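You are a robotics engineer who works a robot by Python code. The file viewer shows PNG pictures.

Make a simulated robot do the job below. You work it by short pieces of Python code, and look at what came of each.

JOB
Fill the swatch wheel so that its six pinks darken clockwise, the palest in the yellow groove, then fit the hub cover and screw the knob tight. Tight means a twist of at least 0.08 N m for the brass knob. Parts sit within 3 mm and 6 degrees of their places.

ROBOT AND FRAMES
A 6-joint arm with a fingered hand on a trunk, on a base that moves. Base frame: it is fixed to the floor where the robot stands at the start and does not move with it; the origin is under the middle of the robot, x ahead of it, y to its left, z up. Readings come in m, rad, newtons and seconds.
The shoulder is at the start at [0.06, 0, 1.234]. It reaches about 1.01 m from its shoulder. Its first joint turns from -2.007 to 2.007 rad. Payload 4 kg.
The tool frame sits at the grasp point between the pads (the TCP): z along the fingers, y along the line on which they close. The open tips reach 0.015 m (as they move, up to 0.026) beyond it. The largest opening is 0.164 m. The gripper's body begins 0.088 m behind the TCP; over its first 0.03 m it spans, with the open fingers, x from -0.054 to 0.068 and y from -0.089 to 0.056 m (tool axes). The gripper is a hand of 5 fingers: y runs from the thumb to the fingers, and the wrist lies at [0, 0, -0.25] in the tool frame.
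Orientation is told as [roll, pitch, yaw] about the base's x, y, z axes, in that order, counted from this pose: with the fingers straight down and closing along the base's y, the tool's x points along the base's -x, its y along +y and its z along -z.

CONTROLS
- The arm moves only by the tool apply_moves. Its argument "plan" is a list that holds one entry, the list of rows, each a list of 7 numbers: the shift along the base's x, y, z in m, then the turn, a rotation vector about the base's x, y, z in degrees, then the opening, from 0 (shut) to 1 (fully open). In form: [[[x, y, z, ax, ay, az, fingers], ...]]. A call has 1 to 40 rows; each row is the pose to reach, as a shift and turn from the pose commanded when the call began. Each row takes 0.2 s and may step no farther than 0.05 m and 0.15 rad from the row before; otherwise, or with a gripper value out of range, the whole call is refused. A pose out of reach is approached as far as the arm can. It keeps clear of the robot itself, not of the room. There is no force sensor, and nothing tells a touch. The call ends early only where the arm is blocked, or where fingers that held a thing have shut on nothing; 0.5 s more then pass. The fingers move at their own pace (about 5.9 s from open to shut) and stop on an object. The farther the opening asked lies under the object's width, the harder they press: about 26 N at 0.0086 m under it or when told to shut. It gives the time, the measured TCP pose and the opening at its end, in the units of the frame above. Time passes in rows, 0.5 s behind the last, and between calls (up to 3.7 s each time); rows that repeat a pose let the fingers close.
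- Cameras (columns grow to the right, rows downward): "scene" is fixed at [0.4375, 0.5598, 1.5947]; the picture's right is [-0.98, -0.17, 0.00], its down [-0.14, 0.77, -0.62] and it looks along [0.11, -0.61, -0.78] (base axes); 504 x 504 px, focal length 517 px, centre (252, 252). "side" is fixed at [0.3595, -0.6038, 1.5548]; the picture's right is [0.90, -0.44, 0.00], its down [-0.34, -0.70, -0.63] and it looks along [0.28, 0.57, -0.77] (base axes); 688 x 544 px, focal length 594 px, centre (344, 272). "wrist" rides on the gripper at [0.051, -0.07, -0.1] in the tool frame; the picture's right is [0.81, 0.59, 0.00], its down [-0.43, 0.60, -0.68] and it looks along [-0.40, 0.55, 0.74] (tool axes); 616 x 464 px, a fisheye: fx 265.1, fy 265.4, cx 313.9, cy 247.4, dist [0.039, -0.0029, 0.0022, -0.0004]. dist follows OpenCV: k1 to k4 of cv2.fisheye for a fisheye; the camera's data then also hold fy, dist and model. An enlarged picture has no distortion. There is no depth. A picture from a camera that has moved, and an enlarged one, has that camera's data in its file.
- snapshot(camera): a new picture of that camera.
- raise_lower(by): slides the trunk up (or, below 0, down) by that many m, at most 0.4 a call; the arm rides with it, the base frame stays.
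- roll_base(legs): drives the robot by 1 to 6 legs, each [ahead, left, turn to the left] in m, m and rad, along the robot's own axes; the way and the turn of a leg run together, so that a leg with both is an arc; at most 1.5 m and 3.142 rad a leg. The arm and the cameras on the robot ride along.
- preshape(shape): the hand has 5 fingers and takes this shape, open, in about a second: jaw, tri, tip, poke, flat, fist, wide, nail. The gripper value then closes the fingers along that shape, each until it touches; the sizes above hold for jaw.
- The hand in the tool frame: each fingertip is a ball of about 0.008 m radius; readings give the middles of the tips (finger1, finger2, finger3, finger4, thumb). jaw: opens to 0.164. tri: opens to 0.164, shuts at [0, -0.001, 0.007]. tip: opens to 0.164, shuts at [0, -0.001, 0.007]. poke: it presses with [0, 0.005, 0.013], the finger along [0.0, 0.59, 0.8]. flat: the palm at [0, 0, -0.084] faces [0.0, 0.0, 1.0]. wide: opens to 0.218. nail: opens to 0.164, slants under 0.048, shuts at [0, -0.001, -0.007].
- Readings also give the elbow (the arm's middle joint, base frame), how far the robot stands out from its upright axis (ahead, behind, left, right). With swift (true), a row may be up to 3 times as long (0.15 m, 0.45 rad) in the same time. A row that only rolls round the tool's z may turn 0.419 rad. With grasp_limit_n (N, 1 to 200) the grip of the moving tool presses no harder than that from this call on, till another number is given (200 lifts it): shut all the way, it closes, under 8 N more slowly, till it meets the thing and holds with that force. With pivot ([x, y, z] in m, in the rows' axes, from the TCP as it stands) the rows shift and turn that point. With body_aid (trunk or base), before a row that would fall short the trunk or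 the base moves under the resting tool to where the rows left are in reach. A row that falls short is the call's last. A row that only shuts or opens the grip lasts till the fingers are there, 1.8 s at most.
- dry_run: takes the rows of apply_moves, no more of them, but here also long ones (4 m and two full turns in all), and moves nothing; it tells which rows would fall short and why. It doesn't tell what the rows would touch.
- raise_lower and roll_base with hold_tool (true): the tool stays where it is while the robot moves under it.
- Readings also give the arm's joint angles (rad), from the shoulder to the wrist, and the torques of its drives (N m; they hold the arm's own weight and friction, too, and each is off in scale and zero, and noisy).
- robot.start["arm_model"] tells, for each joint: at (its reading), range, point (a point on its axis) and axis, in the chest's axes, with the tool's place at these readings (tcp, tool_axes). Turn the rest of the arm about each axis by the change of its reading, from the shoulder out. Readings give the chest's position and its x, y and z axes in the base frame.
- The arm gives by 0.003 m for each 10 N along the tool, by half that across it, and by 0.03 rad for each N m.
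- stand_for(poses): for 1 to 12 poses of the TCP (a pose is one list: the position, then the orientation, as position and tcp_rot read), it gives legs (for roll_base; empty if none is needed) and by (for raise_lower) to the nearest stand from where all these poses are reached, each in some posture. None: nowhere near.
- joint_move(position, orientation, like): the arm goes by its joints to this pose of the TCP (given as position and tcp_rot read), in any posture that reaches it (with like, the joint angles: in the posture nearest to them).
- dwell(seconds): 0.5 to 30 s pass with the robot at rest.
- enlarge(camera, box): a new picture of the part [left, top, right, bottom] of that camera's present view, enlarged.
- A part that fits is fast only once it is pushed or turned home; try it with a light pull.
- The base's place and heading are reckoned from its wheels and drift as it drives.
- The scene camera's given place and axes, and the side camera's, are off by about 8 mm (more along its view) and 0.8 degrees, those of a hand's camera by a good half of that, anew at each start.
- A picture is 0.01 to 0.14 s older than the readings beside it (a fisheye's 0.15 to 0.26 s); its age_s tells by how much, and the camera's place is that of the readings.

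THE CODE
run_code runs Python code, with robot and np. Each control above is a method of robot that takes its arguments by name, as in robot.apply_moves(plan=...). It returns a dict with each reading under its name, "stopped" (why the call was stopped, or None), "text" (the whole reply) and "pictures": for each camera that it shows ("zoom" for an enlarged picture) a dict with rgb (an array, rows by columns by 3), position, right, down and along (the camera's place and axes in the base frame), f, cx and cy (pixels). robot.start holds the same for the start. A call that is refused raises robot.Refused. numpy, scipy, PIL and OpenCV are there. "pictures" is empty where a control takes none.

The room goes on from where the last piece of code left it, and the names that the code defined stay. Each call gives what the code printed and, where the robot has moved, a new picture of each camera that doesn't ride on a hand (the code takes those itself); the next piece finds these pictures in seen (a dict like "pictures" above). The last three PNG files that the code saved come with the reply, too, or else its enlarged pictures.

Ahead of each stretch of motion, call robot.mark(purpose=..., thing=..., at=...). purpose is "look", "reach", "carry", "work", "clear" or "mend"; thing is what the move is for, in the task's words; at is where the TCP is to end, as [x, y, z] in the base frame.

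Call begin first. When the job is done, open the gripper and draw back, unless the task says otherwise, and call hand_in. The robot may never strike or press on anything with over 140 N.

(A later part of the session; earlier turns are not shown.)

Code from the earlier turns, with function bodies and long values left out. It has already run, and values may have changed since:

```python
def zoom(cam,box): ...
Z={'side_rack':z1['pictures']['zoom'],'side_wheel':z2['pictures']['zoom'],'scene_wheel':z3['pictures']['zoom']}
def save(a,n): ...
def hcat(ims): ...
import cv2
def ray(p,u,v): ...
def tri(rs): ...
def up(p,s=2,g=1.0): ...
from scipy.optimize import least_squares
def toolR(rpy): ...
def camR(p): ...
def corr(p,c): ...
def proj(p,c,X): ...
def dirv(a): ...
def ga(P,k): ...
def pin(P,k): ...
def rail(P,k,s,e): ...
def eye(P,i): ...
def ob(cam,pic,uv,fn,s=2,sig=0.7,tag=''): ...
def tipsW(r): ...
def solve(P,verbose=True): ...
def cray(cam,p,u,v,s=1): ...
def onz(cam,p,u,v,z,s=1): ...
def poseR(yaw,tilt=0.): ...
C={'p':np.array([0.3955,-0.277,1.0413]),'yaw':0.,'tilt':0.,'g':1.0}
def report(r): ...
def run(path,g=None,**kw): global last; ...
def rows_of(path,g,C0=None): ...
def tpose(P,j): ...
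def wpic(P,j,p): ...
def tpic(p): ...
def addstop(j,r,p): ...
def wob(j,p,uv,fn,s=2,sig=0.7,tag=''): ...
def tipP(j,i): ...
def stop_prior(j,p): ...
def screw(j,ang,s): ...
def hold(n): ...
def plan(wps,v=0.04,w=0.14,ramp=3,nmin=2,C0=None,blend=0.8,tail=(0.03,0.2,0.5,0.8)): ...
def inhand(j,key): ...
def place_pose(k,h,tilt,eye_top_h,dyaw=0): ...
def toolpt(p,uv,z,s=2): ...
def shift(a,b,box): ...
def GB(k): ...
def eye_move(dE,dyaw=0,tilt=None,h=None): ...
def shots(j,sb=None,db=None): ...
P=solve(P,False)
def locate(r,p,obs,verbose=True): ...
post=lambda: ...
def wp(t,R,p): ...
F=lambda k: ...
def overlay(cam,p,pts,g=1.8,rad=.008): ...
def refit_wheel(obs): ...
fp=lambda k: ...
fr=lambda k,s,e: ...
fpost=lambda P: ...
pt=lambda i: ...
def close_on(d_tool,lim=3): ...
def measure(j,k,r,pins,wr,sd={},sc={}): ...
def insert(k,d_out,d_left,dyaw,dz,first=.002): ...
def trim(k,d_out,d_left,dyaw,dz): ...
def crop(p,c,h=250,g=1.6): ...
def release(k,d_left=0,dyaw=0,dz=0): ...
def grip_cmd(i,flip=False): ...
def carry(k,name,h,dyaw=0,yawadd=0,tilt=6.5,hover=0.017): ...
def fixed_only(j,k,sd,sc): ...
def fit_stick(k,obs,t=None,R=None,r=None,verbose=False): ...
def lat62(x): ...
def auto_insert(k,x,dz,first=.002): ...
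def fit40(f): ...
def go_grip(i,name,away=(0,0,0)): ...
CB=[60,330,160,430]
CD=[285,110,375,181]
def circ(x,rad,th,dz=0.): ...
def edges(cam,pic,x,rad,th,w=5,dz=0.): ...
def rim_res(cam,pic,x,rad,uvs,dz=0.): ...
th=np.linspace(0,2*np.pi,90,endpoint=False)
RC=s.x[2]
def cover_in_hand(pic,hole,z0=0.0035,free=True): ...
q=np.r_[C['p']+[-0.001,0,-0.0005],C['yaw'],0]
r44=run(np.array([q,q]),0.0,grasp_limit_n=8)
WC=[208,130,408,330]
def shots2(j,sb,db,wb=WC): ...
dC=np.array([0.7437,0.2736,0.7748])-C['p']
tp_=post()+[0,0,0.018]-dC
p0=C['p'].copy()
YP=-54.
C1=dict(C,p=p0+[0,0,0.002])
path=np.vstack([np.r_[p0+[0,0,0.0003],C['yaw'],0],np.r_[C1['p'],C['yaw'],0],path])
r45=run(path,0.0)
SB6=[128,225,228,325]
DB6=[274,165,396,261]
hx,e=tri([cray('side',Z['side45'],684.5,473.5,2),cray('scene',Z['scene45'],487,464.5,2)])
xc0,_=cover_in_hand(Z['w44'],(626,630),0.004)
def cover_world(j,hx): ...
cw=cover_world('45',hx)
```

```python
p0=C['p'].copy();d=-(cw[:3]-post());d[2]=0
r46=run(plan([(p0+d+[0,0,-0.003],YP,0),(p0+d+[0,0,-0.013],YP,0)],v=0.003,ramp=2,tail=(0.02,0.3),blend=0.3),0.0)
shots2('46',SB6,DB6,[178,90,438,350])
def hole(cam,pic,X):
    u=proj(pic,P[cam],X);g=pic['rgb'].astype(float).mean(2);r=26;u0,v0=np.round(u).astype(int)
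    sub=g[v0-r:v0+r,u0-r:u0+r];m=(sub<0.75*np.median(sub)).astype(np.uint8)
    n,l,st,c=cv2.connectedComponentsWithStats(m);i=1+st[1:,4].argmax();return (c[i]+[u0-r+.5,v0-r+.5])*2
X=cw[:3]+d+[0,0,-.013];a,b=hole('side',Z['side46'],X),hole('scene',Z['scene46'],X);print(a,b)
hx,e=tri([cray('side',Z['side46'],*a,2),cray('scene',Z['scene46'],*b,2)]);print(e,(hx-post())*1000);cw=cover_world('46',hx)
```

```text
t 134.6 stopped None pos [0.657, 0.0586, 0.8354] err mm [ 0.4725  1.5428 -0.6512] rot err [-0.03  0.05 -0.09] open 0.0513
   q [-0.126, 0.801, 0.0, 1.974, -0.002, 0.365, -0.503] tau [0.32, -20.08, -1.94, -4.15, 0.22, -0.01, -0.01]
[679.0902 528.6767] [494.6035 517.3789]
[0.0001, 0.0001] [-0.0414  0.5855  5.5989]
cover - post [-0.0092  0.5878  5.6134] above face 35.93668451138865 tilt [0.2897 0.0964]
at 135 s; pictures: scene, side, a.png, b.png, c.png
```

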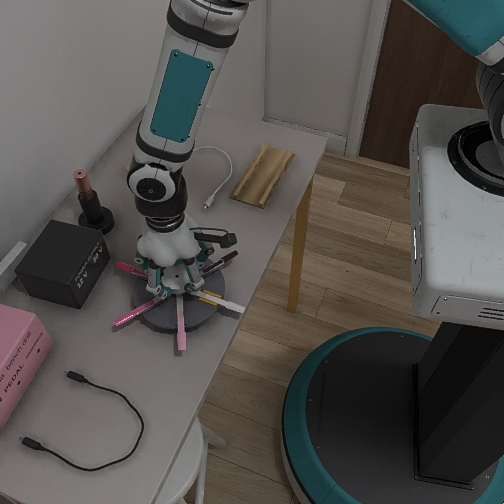

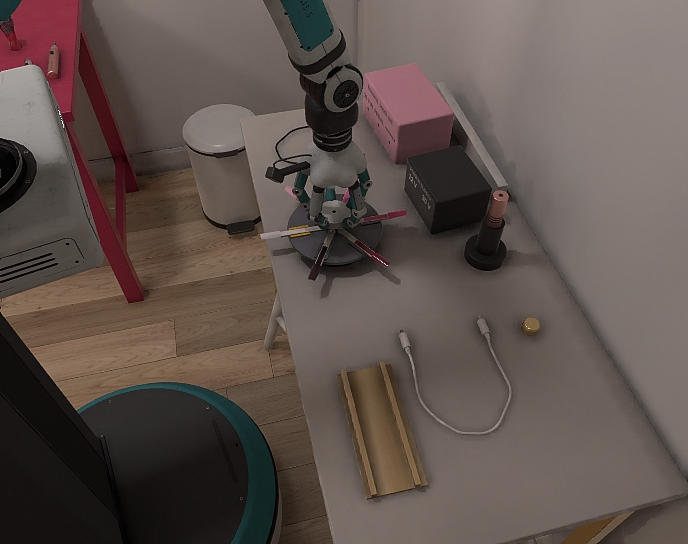

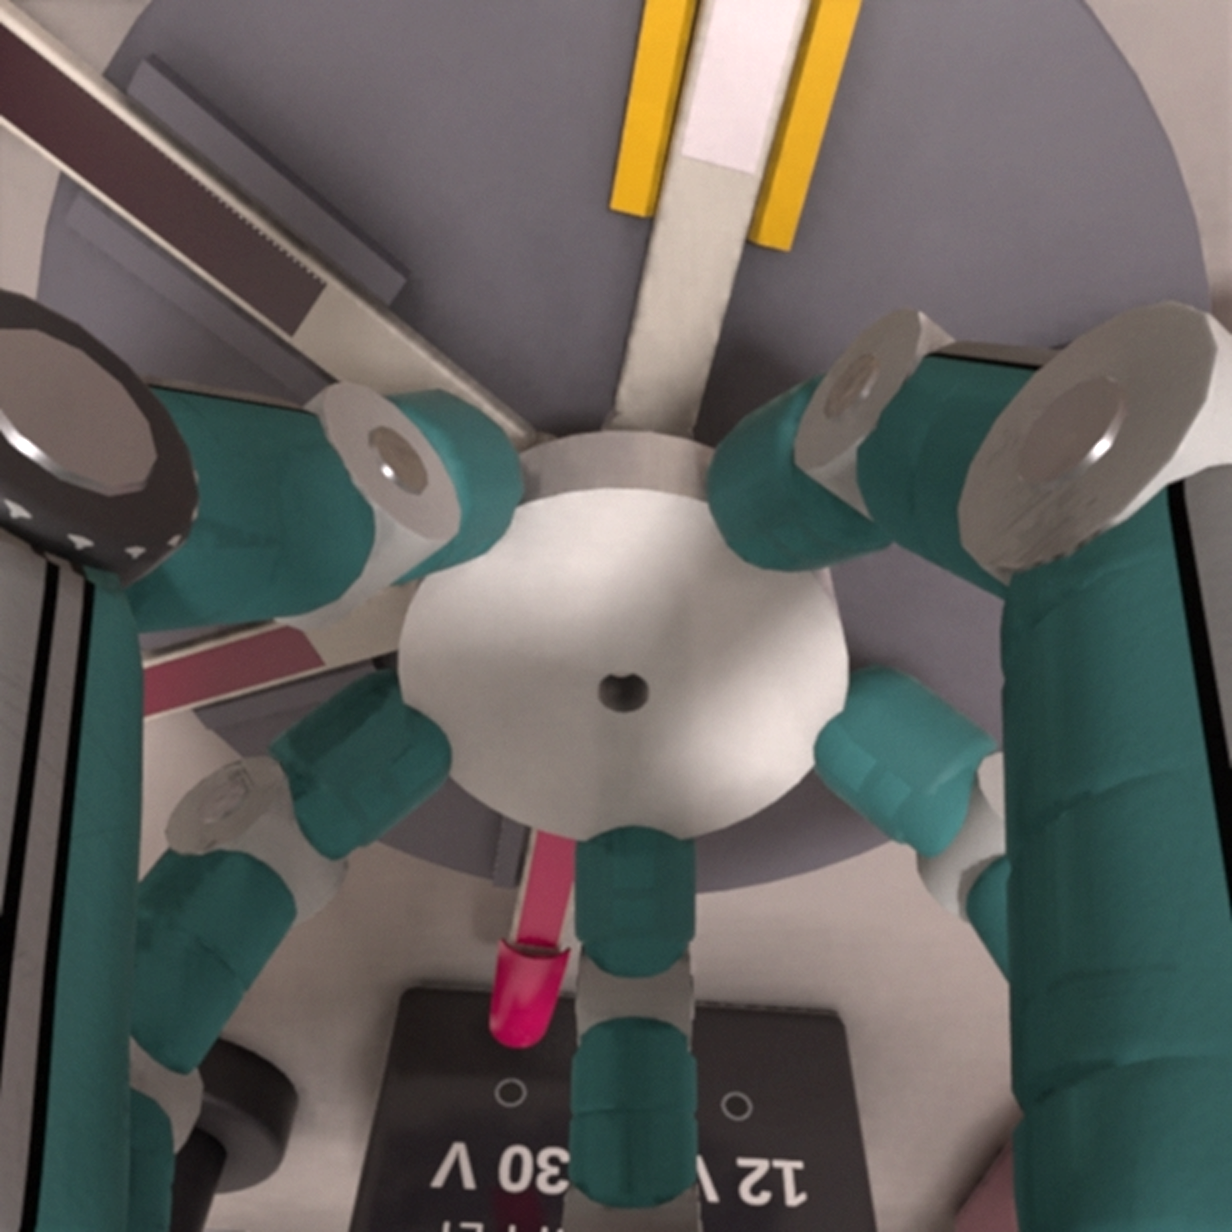

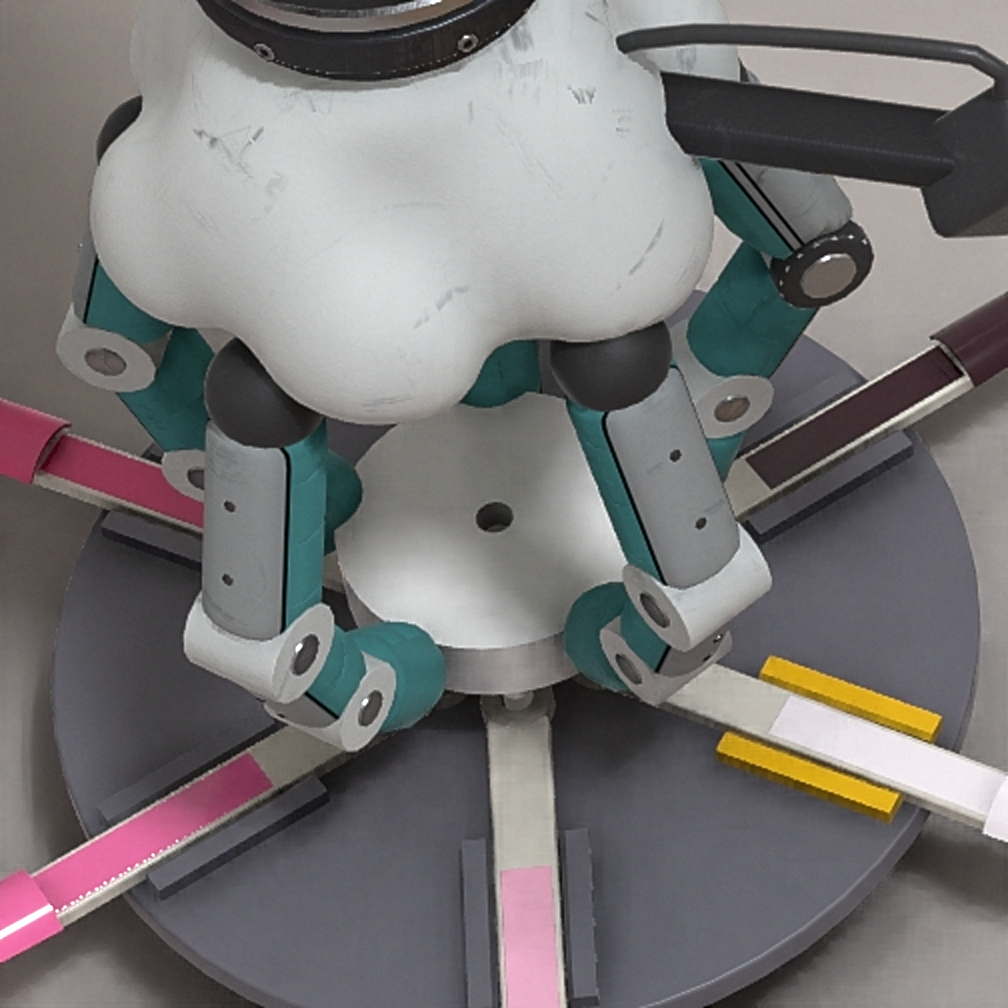

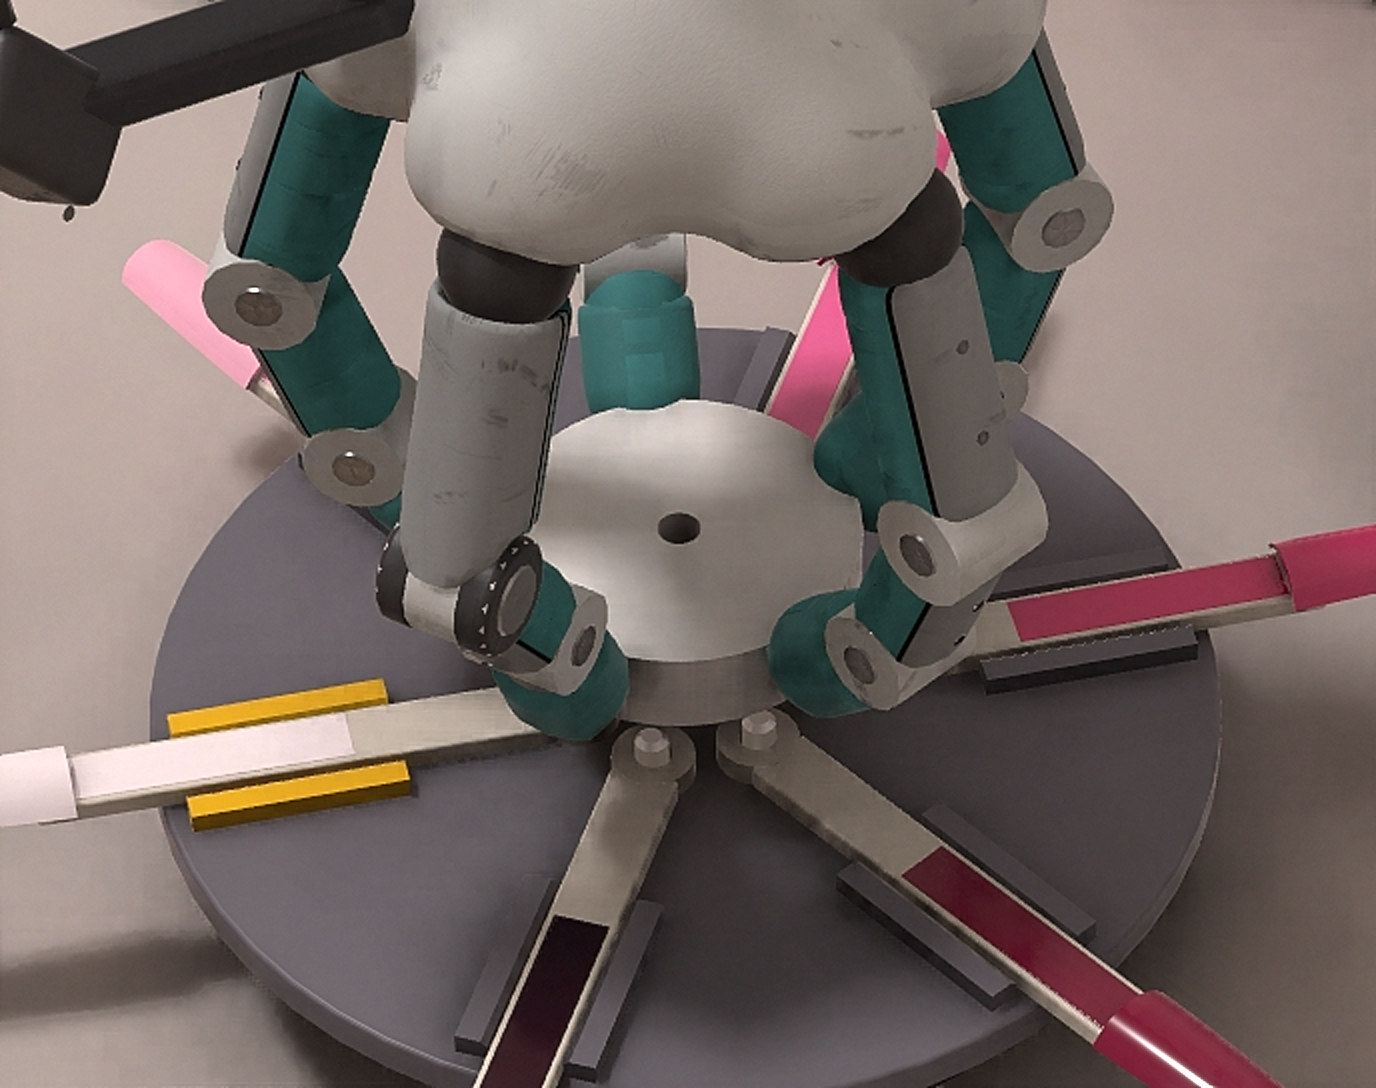

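```python
p0=C['p'].copy();d=np.array([0,-0.0005,0])
r47=run(plan([(p0+d+[0,0,-0.0015],YP,0),(p0+d+[0,0,-0.0168],YP,0)],v=0.003,ramp=3,tail=(0.03,0.3,0.6),blend=0.3),0.0)
shots2('47',SB6,DB6,[178,90,438,350])
def cover_rim(j,X,cams=('side','scene')):
    x=np.r_[X,0,0]
    for w in (5,2.5):
        E={}
        for cam in cams:
            uv,gm,_=edges(cam,Z[cam+j],x,RC,th,w);E[cam]=uv[gm>4]
        s=least_squares(lambda y:np.concatenate([rim_res(c,Z[c+j],y,RC,E[c]) for c in E]),x,loss='cauchy',f_scale=.3,x_scale=.01);x=s.x
    print('cover - post',(x[:3]-post())*1000,'above face',(x[2]-P['wc'][2])*1000,'tilt',np.degrees(x[3:]),'inl',(np.abs(s.fun)<.6).sum());return x
cw=cover_rim('47',cw[:3]+d+[0,0,-.0168])
```

```text
t 136.8 stopped None pos [0.6583, 0.0568, 0.8195] err mm [1.7725 0.2428 0.2488] rot err [-0.03  0.05 -0.09] open 0.0519
   q [-0.122, 0.845, 0.0, 1.958, 0.0, 0.339, -0.506] tau [0.62, -19.47, -1.93, -3.66, -0.03, 0.34, 0.07]
cover - post [ -0.301   -0.3354 -10.8609] above face 19.462296538676817 tilt [ 0.1307 -0.2621] inl 74
at 137 s; pictures: scene, side, a.png, b.png, c.png
```

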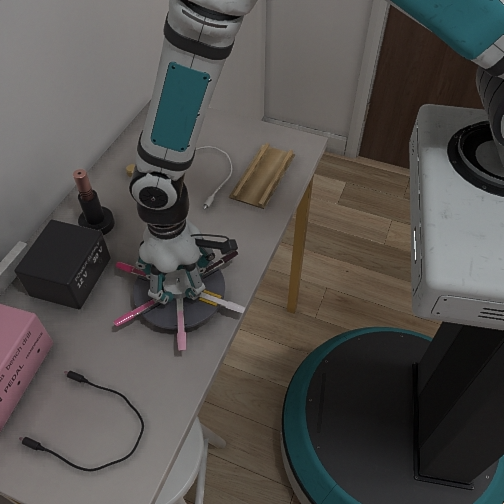

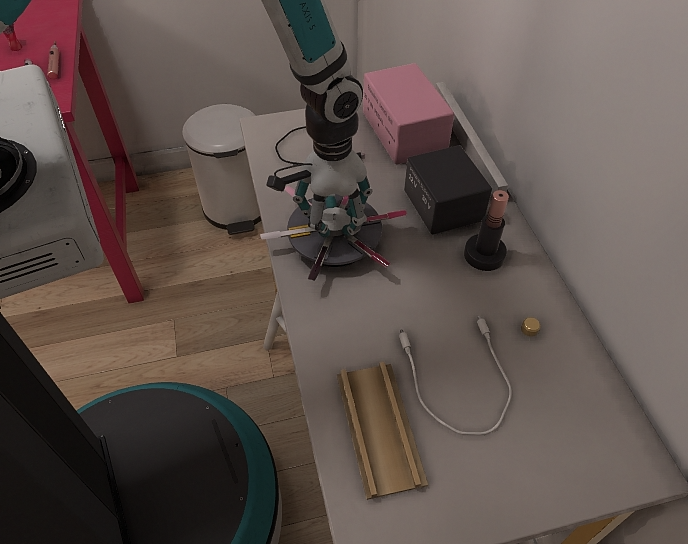

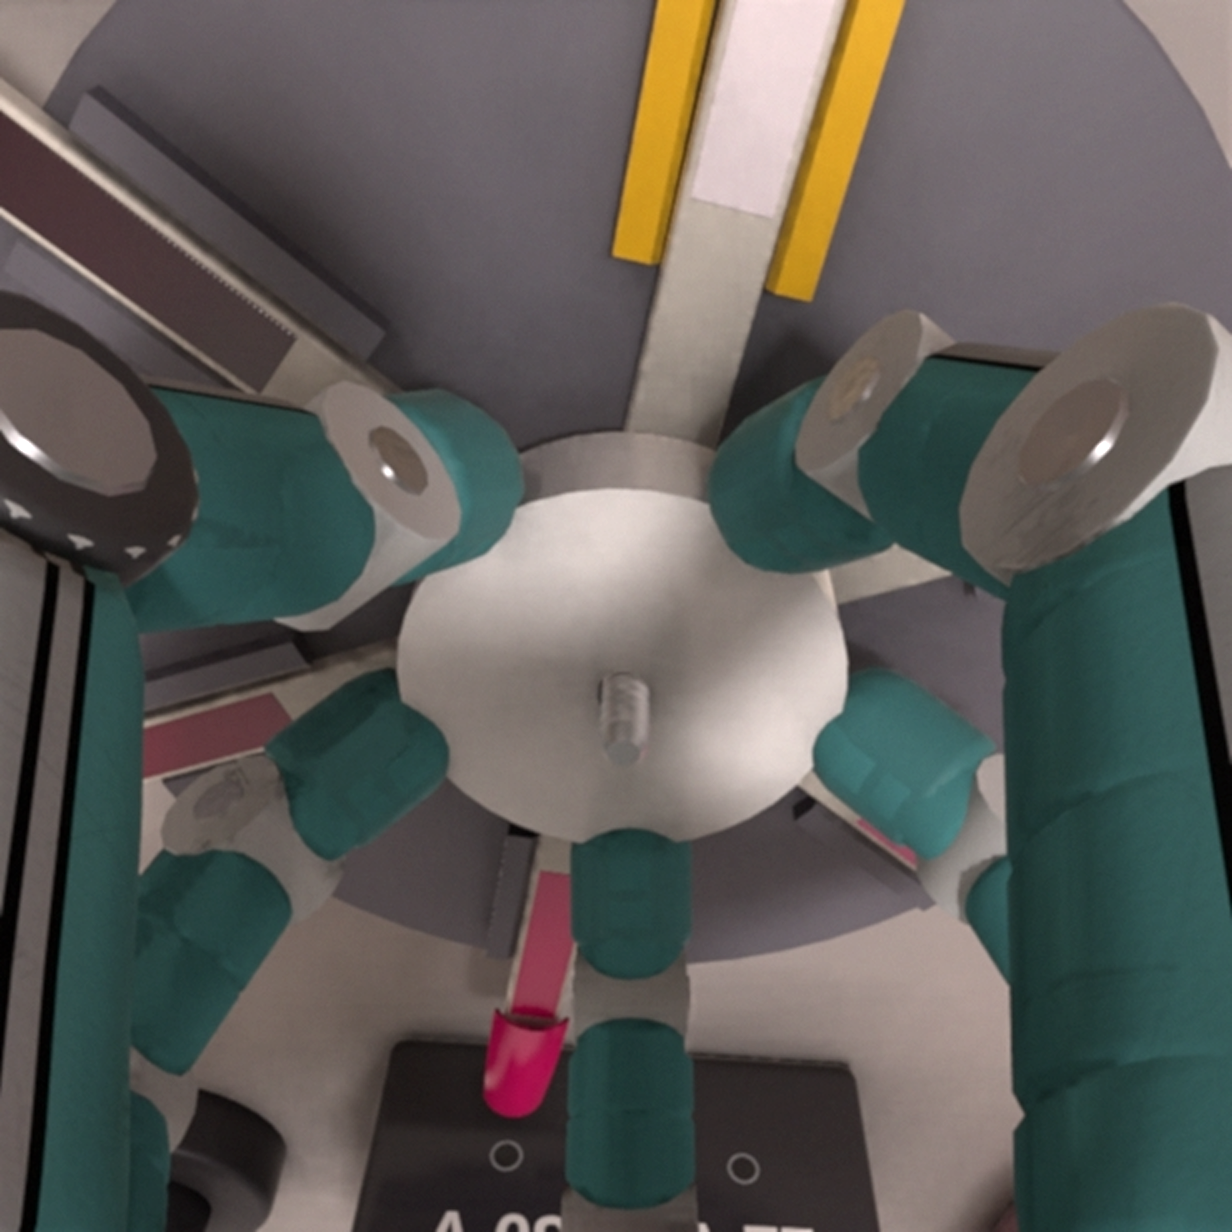

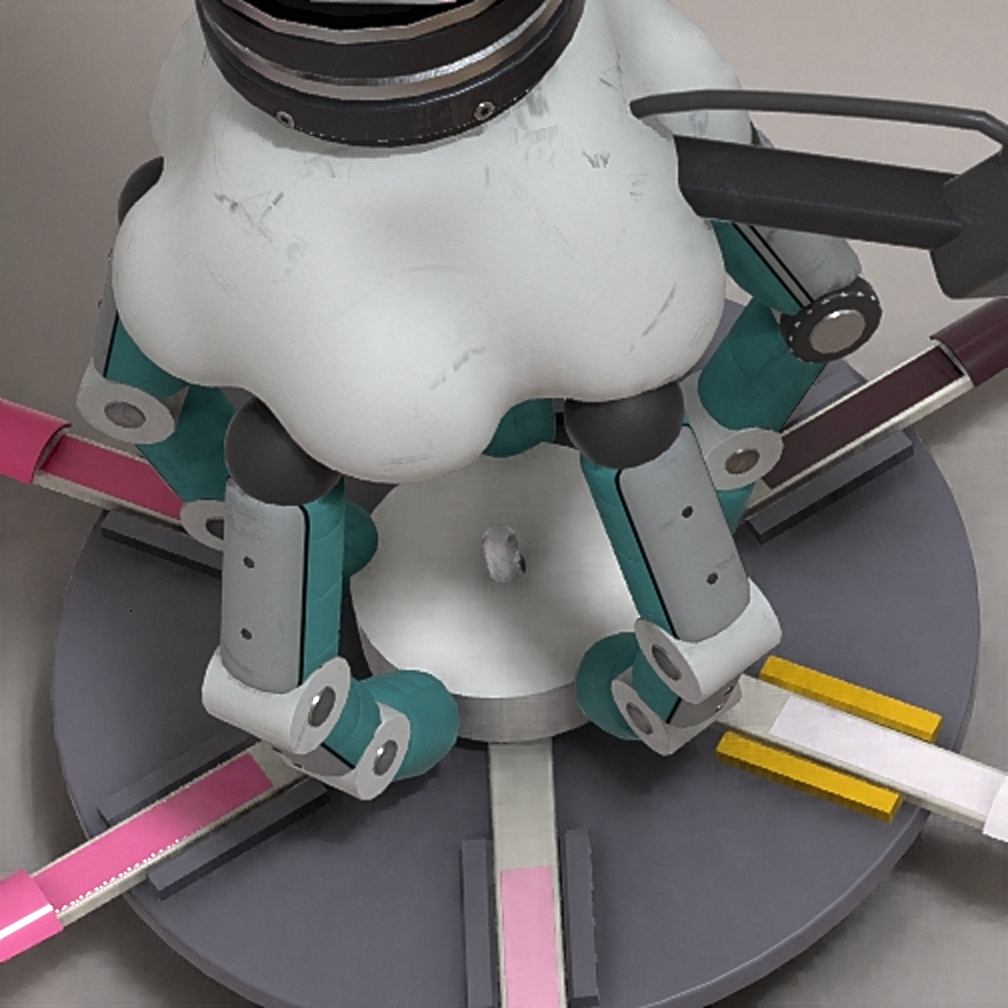

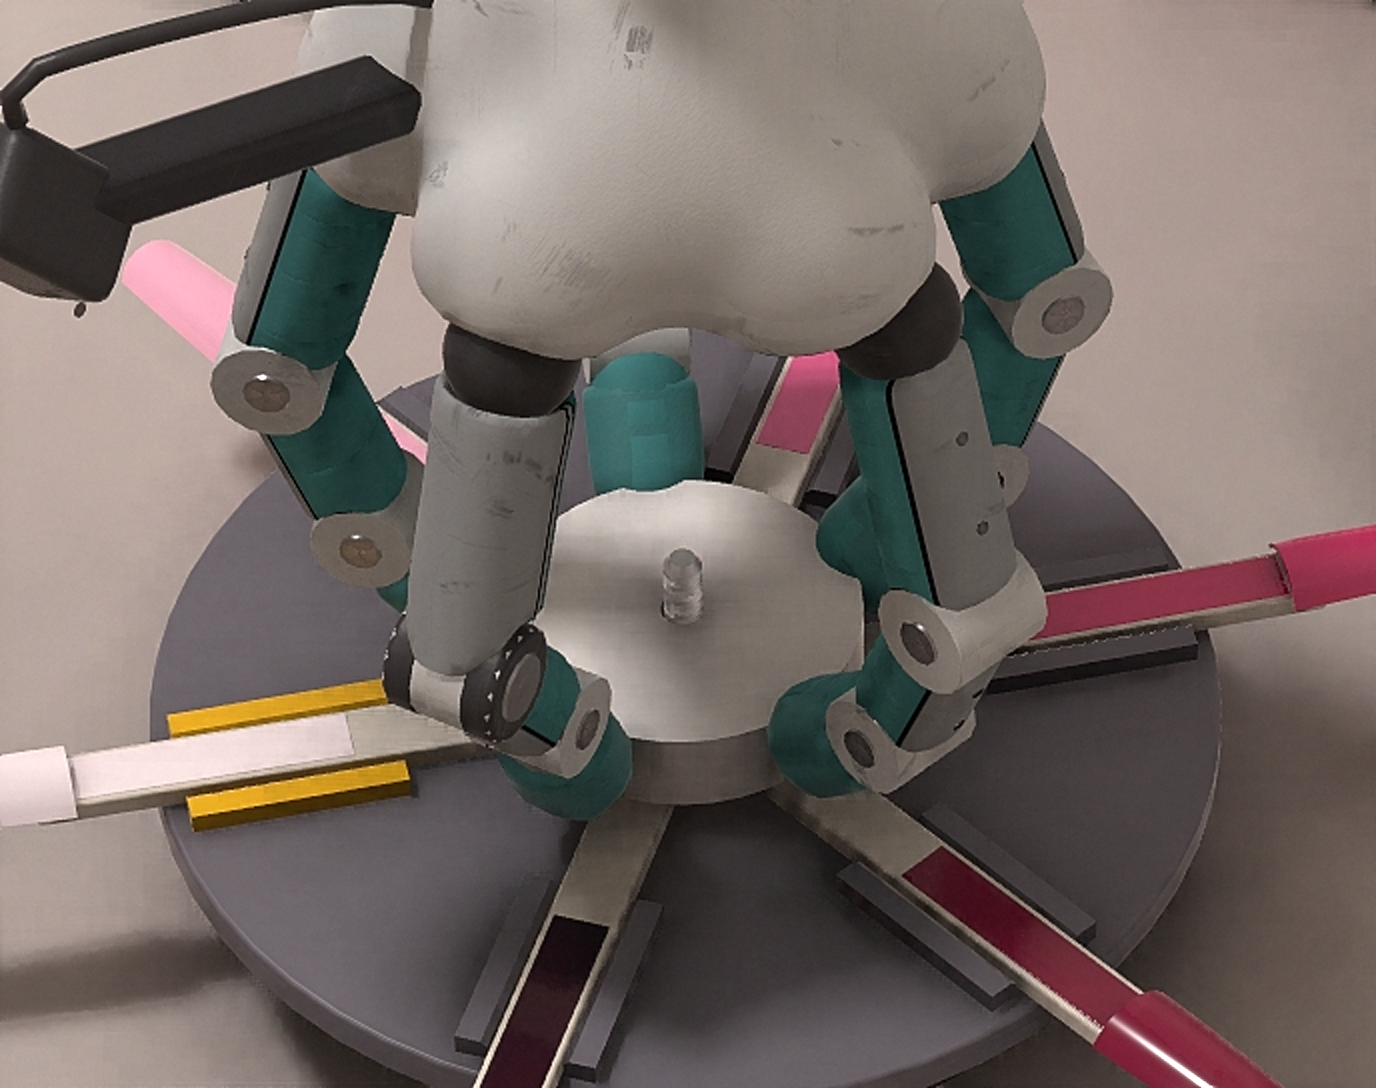

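```python
p0=C['p'].copy()
robot.mark(purpose='work',thing='hub cover',at=[float(v) for v in p0+[0,0,-0.0012]])
r48=run(np.array([np.r_[p0+[0,0,-0.0012],YP,0]]),0.0)
Z['scene48']=zoom('scene',SB6);Z['side48']=zoom('side',DB6);cw=cover_rim('48',cw[:3])
robot.mark(purpose='clear',thing='hub cover',at=[float(v) for v in C['p']])
r49=run(hold(1),0.385)
shots2('49',SB6,DB6,[178,90,438,350]);cw=cover_rim('49',cw[:3])
Z['sideK']=zoom('side',[490,292,576,360]);save(up(Z['sideK'],2,1.5),'a.png')
```

```text
t 137.3 stopped None pos [0.6577, 0.0577, 0.82] err mm [1.1725 1.1428 1.9488] rot err [-0.03  0.05 -0.09] open 0.0519
   q [-0.122, 0.845, 0.0, 1.958, 0.0, 0.337, -0.506] tau [1.15, -18.62, -2.02, -2.59, 0.02, 0.62, 0.02]
cover - post [ -0.3912  -0.3234 -11.2787] above face 19.044547068888697 tilt [ 0.1223 -0.3489] inl 67
t 138.8 stopped None pos [0.6576, 0.0571, 0.8169] err mm [ 1.0725  0.5428 -1.1512] rot err [-0.03  0.05 -0.09] open 0.0636
   q [-0.122, 0.848, 0.0, 1.957, -0.002, 0.337, -0.504] tau [-0.05, -19.82, -1.91, -4.21, 0.1, 0.08, 0.05]
cover - post [ -0.3609  -0.0546 -12.5442] above face 17.77903151335847 tilt [-0.0152  0.1197] inl 120
at 139 s; pictures: scene, side, b.png, c.png, a.png
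```

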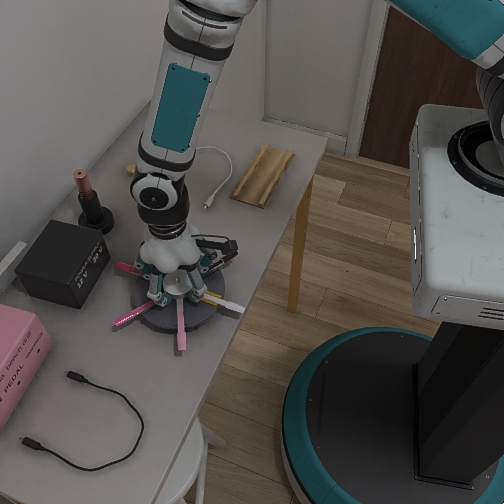

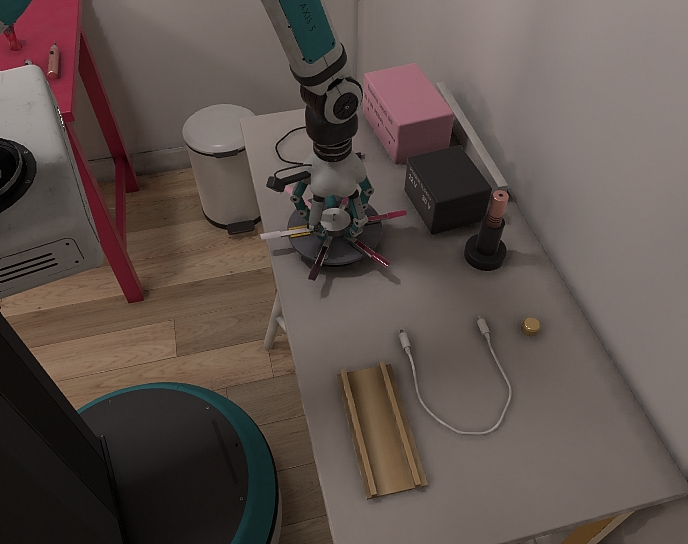

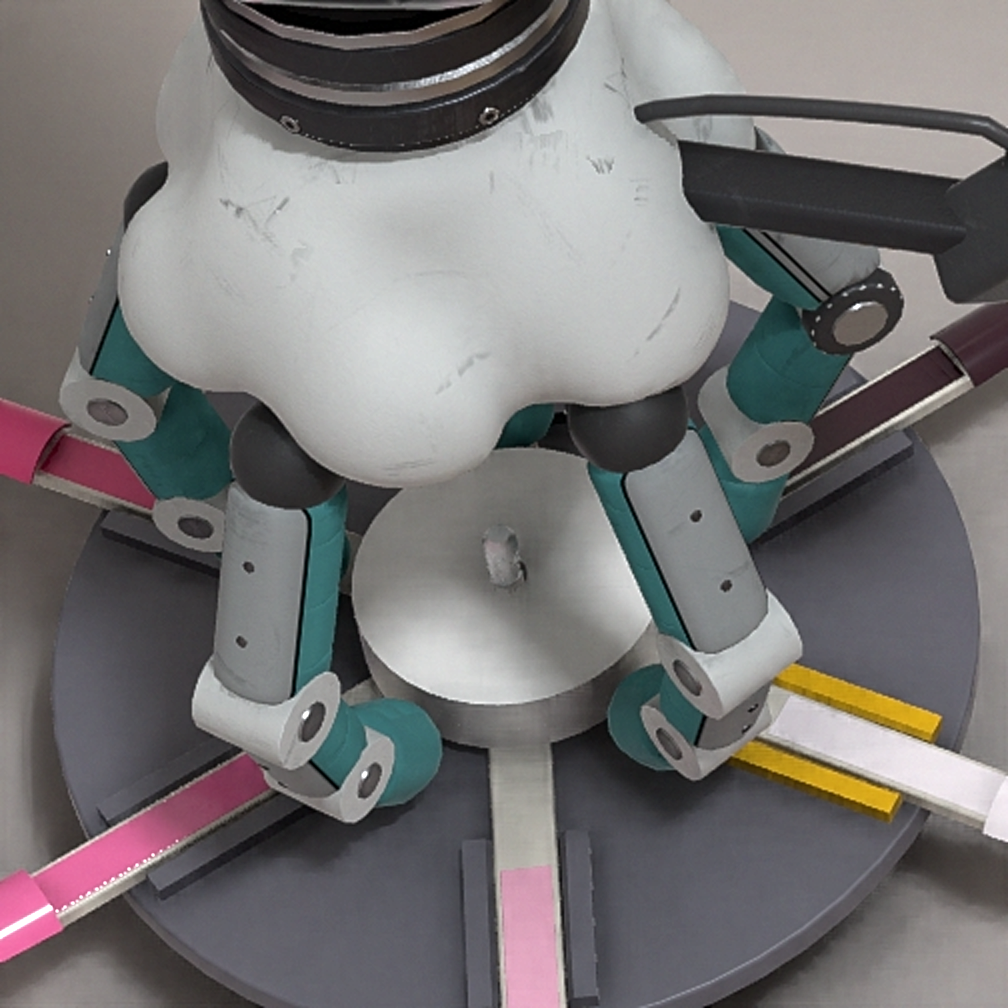

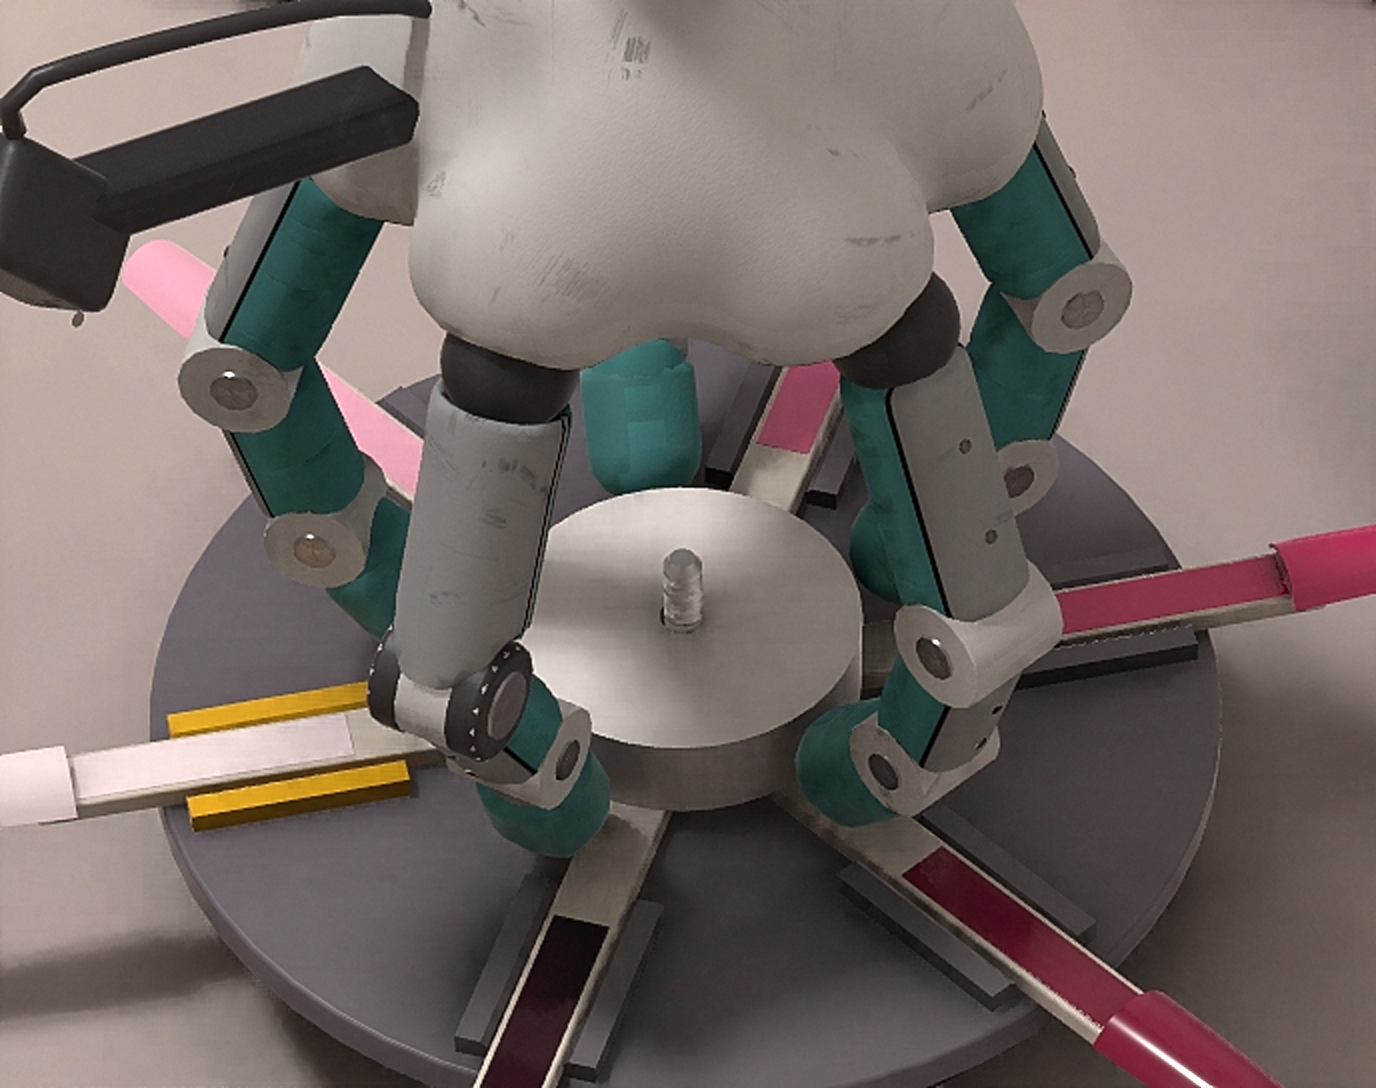

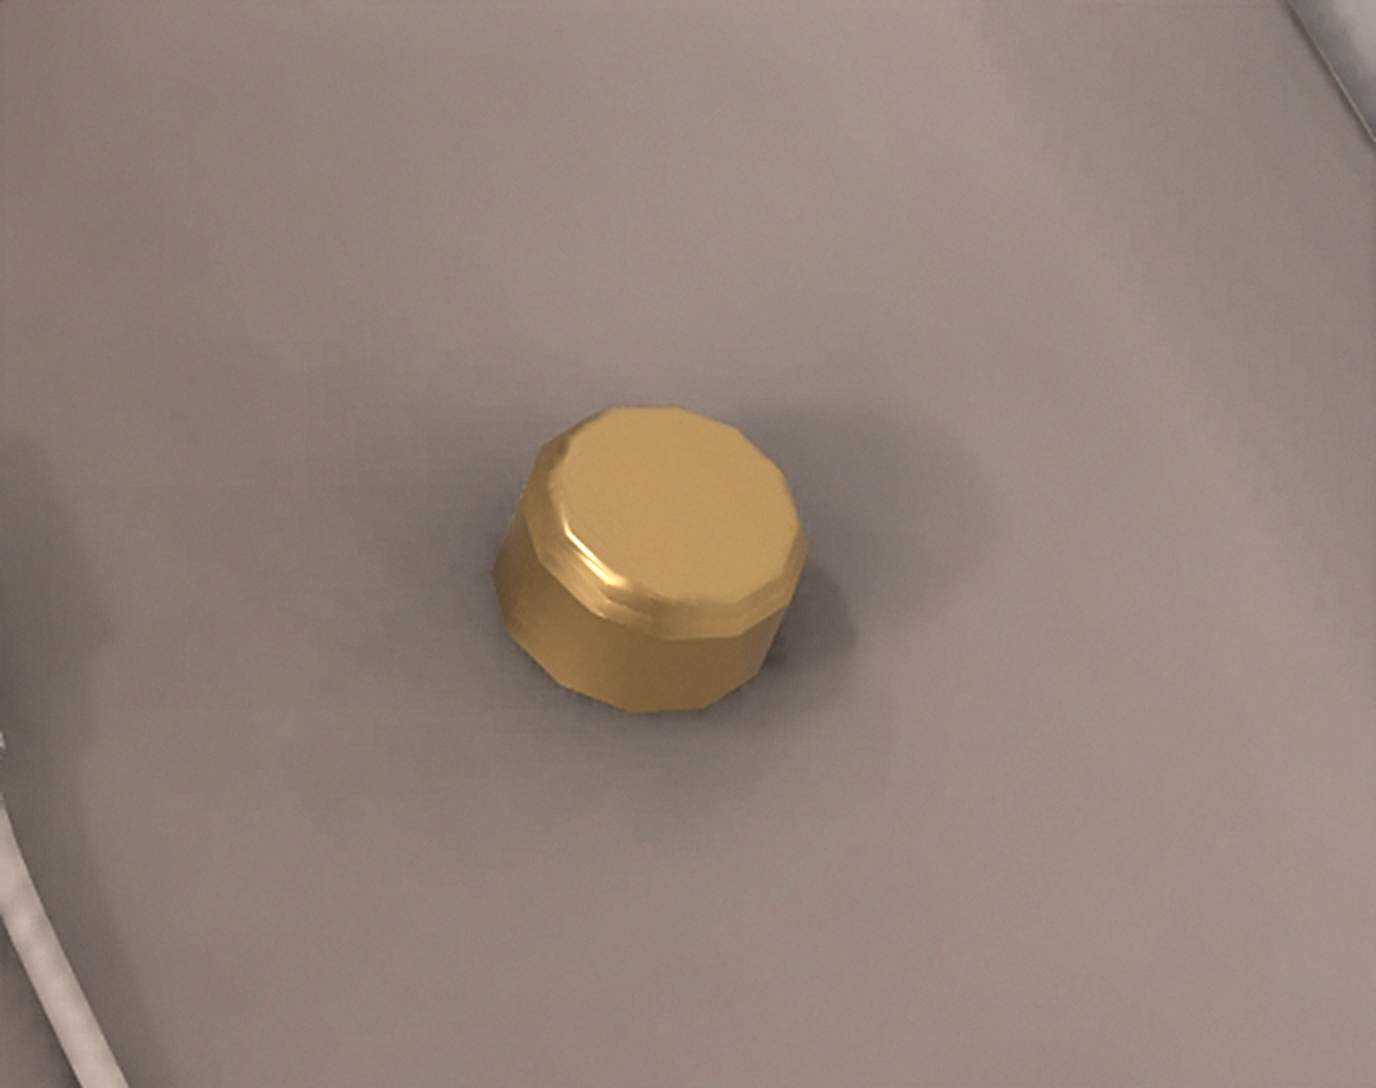

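```python
for dz in (-.013,-.014,-.015):
    print(dz,rim_res('side',Z['side49'],cw,RC,np.array([[690,811],[740,806],[640,807]])/2,dz),rim_res('scene',Z['scene49'],cw,RC,np.array([[520,744],[470,745],[570,734]])/2,dz),
      rim_res('wrist',tpic(Z['w44']),xc0,RC,np.array([[615,258]])/2,dz))
def kv(x,i,h,R): a=x[3]+np.radians(30)*np.asarray(i);return x[:3]+np.stack([R*np.cos(a),R*np.sin(a),0*a+h],-1)
ring=[(543,446),(524,502),(541,561),(590,611),(663,639),(739,636),(793,603),(807,548)];bot=[(493,571),(508,631),(560,683),(631,712),(706,708),(758,672)];top=[(611,408),(678,406),(741,431),(786,476)]
def res(y):
    x=np.r_[y[:2],0.7608,y[2]]
    return np.r_[(proj(Z['sideK'],P['side'],kv(x,np.arange(8),y[4],y[3]))-np.array(ring)/2).ravel(),(proj(Z['sideK'],P['side'],kv(x,np.arange(1,7),0,y[3]))-np.array(bot)/2).ravel(),(proj(Z['sideK'],P['side'],kv(x,[11,10,9,8],y[5],y[6]))-np.array(top)/2).ravel()]
s=least_squares(res,[0.856,-0.2545,np.radians(110),.014,.016,.018,.012],x_scale=.01);print(s.x*1000,np.degrees(s.x[2]),np.abs(s.fun).max());KN=s.x
```

```text
-0.013 [3.3004 4.5117 2.6495] [-0.3751  1.5418  0.3382] [98.6285]
-0.014 [ 0.2721  1.6191 -0.2824] [-2.2423 -0.1395 -1.5121] [103.413]
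-0.015 [-2.7481 -1.2567 -3.1998] [-4.1036 -1.8063 -3.3558] [108.3081]
[ 856.8171 -254.6608 1948.9018   13.9753   12.7124   15.6353   12.5177] 111.66384914779327 1.743277995253493
at 139 s; pictures: none, as the robot has not moved
```

```python
COV=cw.copy()
P['knob']=np.r_[KN[:2],0.7768];OFF=np.array([0.003,0.001,-0.0003]);YK=15.
gp=np.r_[KN[:2],0.7782]-OFF
robot.mark(purpose='reach',thing='brass knob',at=[float(v) for v in gp])
p0=C['p'].copy()
path=plan([(p0+[0,0,0.05],YP,0),(np.r_[0.725,-0.125,0.868],-15,0),(gp+[0,0,0.055],YK,0),(gp,YK,0)],v=[0.022,0.04,0.04,0.018],ramp=3,tail=(0.004,0.03,0.2,0.5,0.8))
print(np.round(path,4))
g=np.r_[[0.385]*4,np.full(len(path)-4,0.265)]
d=robot.dry_run(plan=[rows_of(path,g)]);print(d['text'])
assert d['text'].startswith('every row')
r50=run(path,g);print(r50['fingertips'])
KB=[90,125,174,209];KD=[475,272,589,362];WK=[248,170,368,290]
shots2('50',KB,KD,WK)
```

```text
[[  0.6566   0.0565   0.825  -53.9856   0.    ]
 [  0.6568   0.0559   0.8387 -53.8654   0.    ]
 [  0.6589   0.0502   0.8564 -52.6249   0.    ]
 [  0.6664   0.0303   0.8657 -48.3632   0.    ]
 [  0.6785  -0.0017   0.8679 -41.4778   0.    ]
 [  0.6919  -0.0372   0.868  -33.8687   0.    ]
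 [  0.7055  -0.0728   0.8679 -26.2183   0.    ]
 [  0.7208  -0.1072   0.8669 -18.7591   0.    ]
 [  0.741   -0.1383   0.8633 -11.8769   0.    ]
 [  0.7658  -0.1662   0.857   -5.5457   0.    ]
 [  0.7921  -0.193    0.85     0.6142   0.    ]
 [  0.8179  -0.2193   0.8428   6.6463   0.    ]
 [  0.8398  -0.2414   0.834   11.7361   0.    ]
 [  0.8511  -0.2529   0.8211  14.3686   0.    ]
 [  0.8536  -0.2555   0.8048  14.9545   0.    ]
 [  0.8538  -0.2557   0.7911  14.9977   0.    ]
 [  0.8538  -0.2557   0.7825  14.9998   0.    ]
 [  0.8538  -0.2557   0.7791  15.       0.    ]
 [  0.8538  -0.2557   0.7786  15.       0.    ]
 [  0.8538  -0.2557   0.7785  15.       0.    ]]
every row is in reach
fingertips at the last pose, as now bent (base frame): [[0.822, -0.275, 0.772], [0.825, -0.229, 0.772], [0.869, -0.218, 0.772], [0.894, -0.257, 0.772], [0.865, -0.292, 0.772]]
t 143.3 stopped None pos [0.8563, -0.2552, 0.7791] err mm [2.4829 0.4608 0.6   ] rot err [ 0.08 -0.1  -0.56] open 0.043
   q [0.37, 1.442, 0.0, 0.77, 0.003, 0.925, -2.199] tau [-0.16, -27.89, -1.93, -8.04, 0.08, -0.01, 0.08]
[[0.0277, -0.0085, 0.0073], [0.0168, 0.0241, 0.0063], [-0.0178, 0.0233, 0.007], [-0.0281, -0.0092, 0.0068], [0.0001, -0.0285, 0.0064]]
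at 143 s; pictures: scene, side, a.png, b.png, c.png
```

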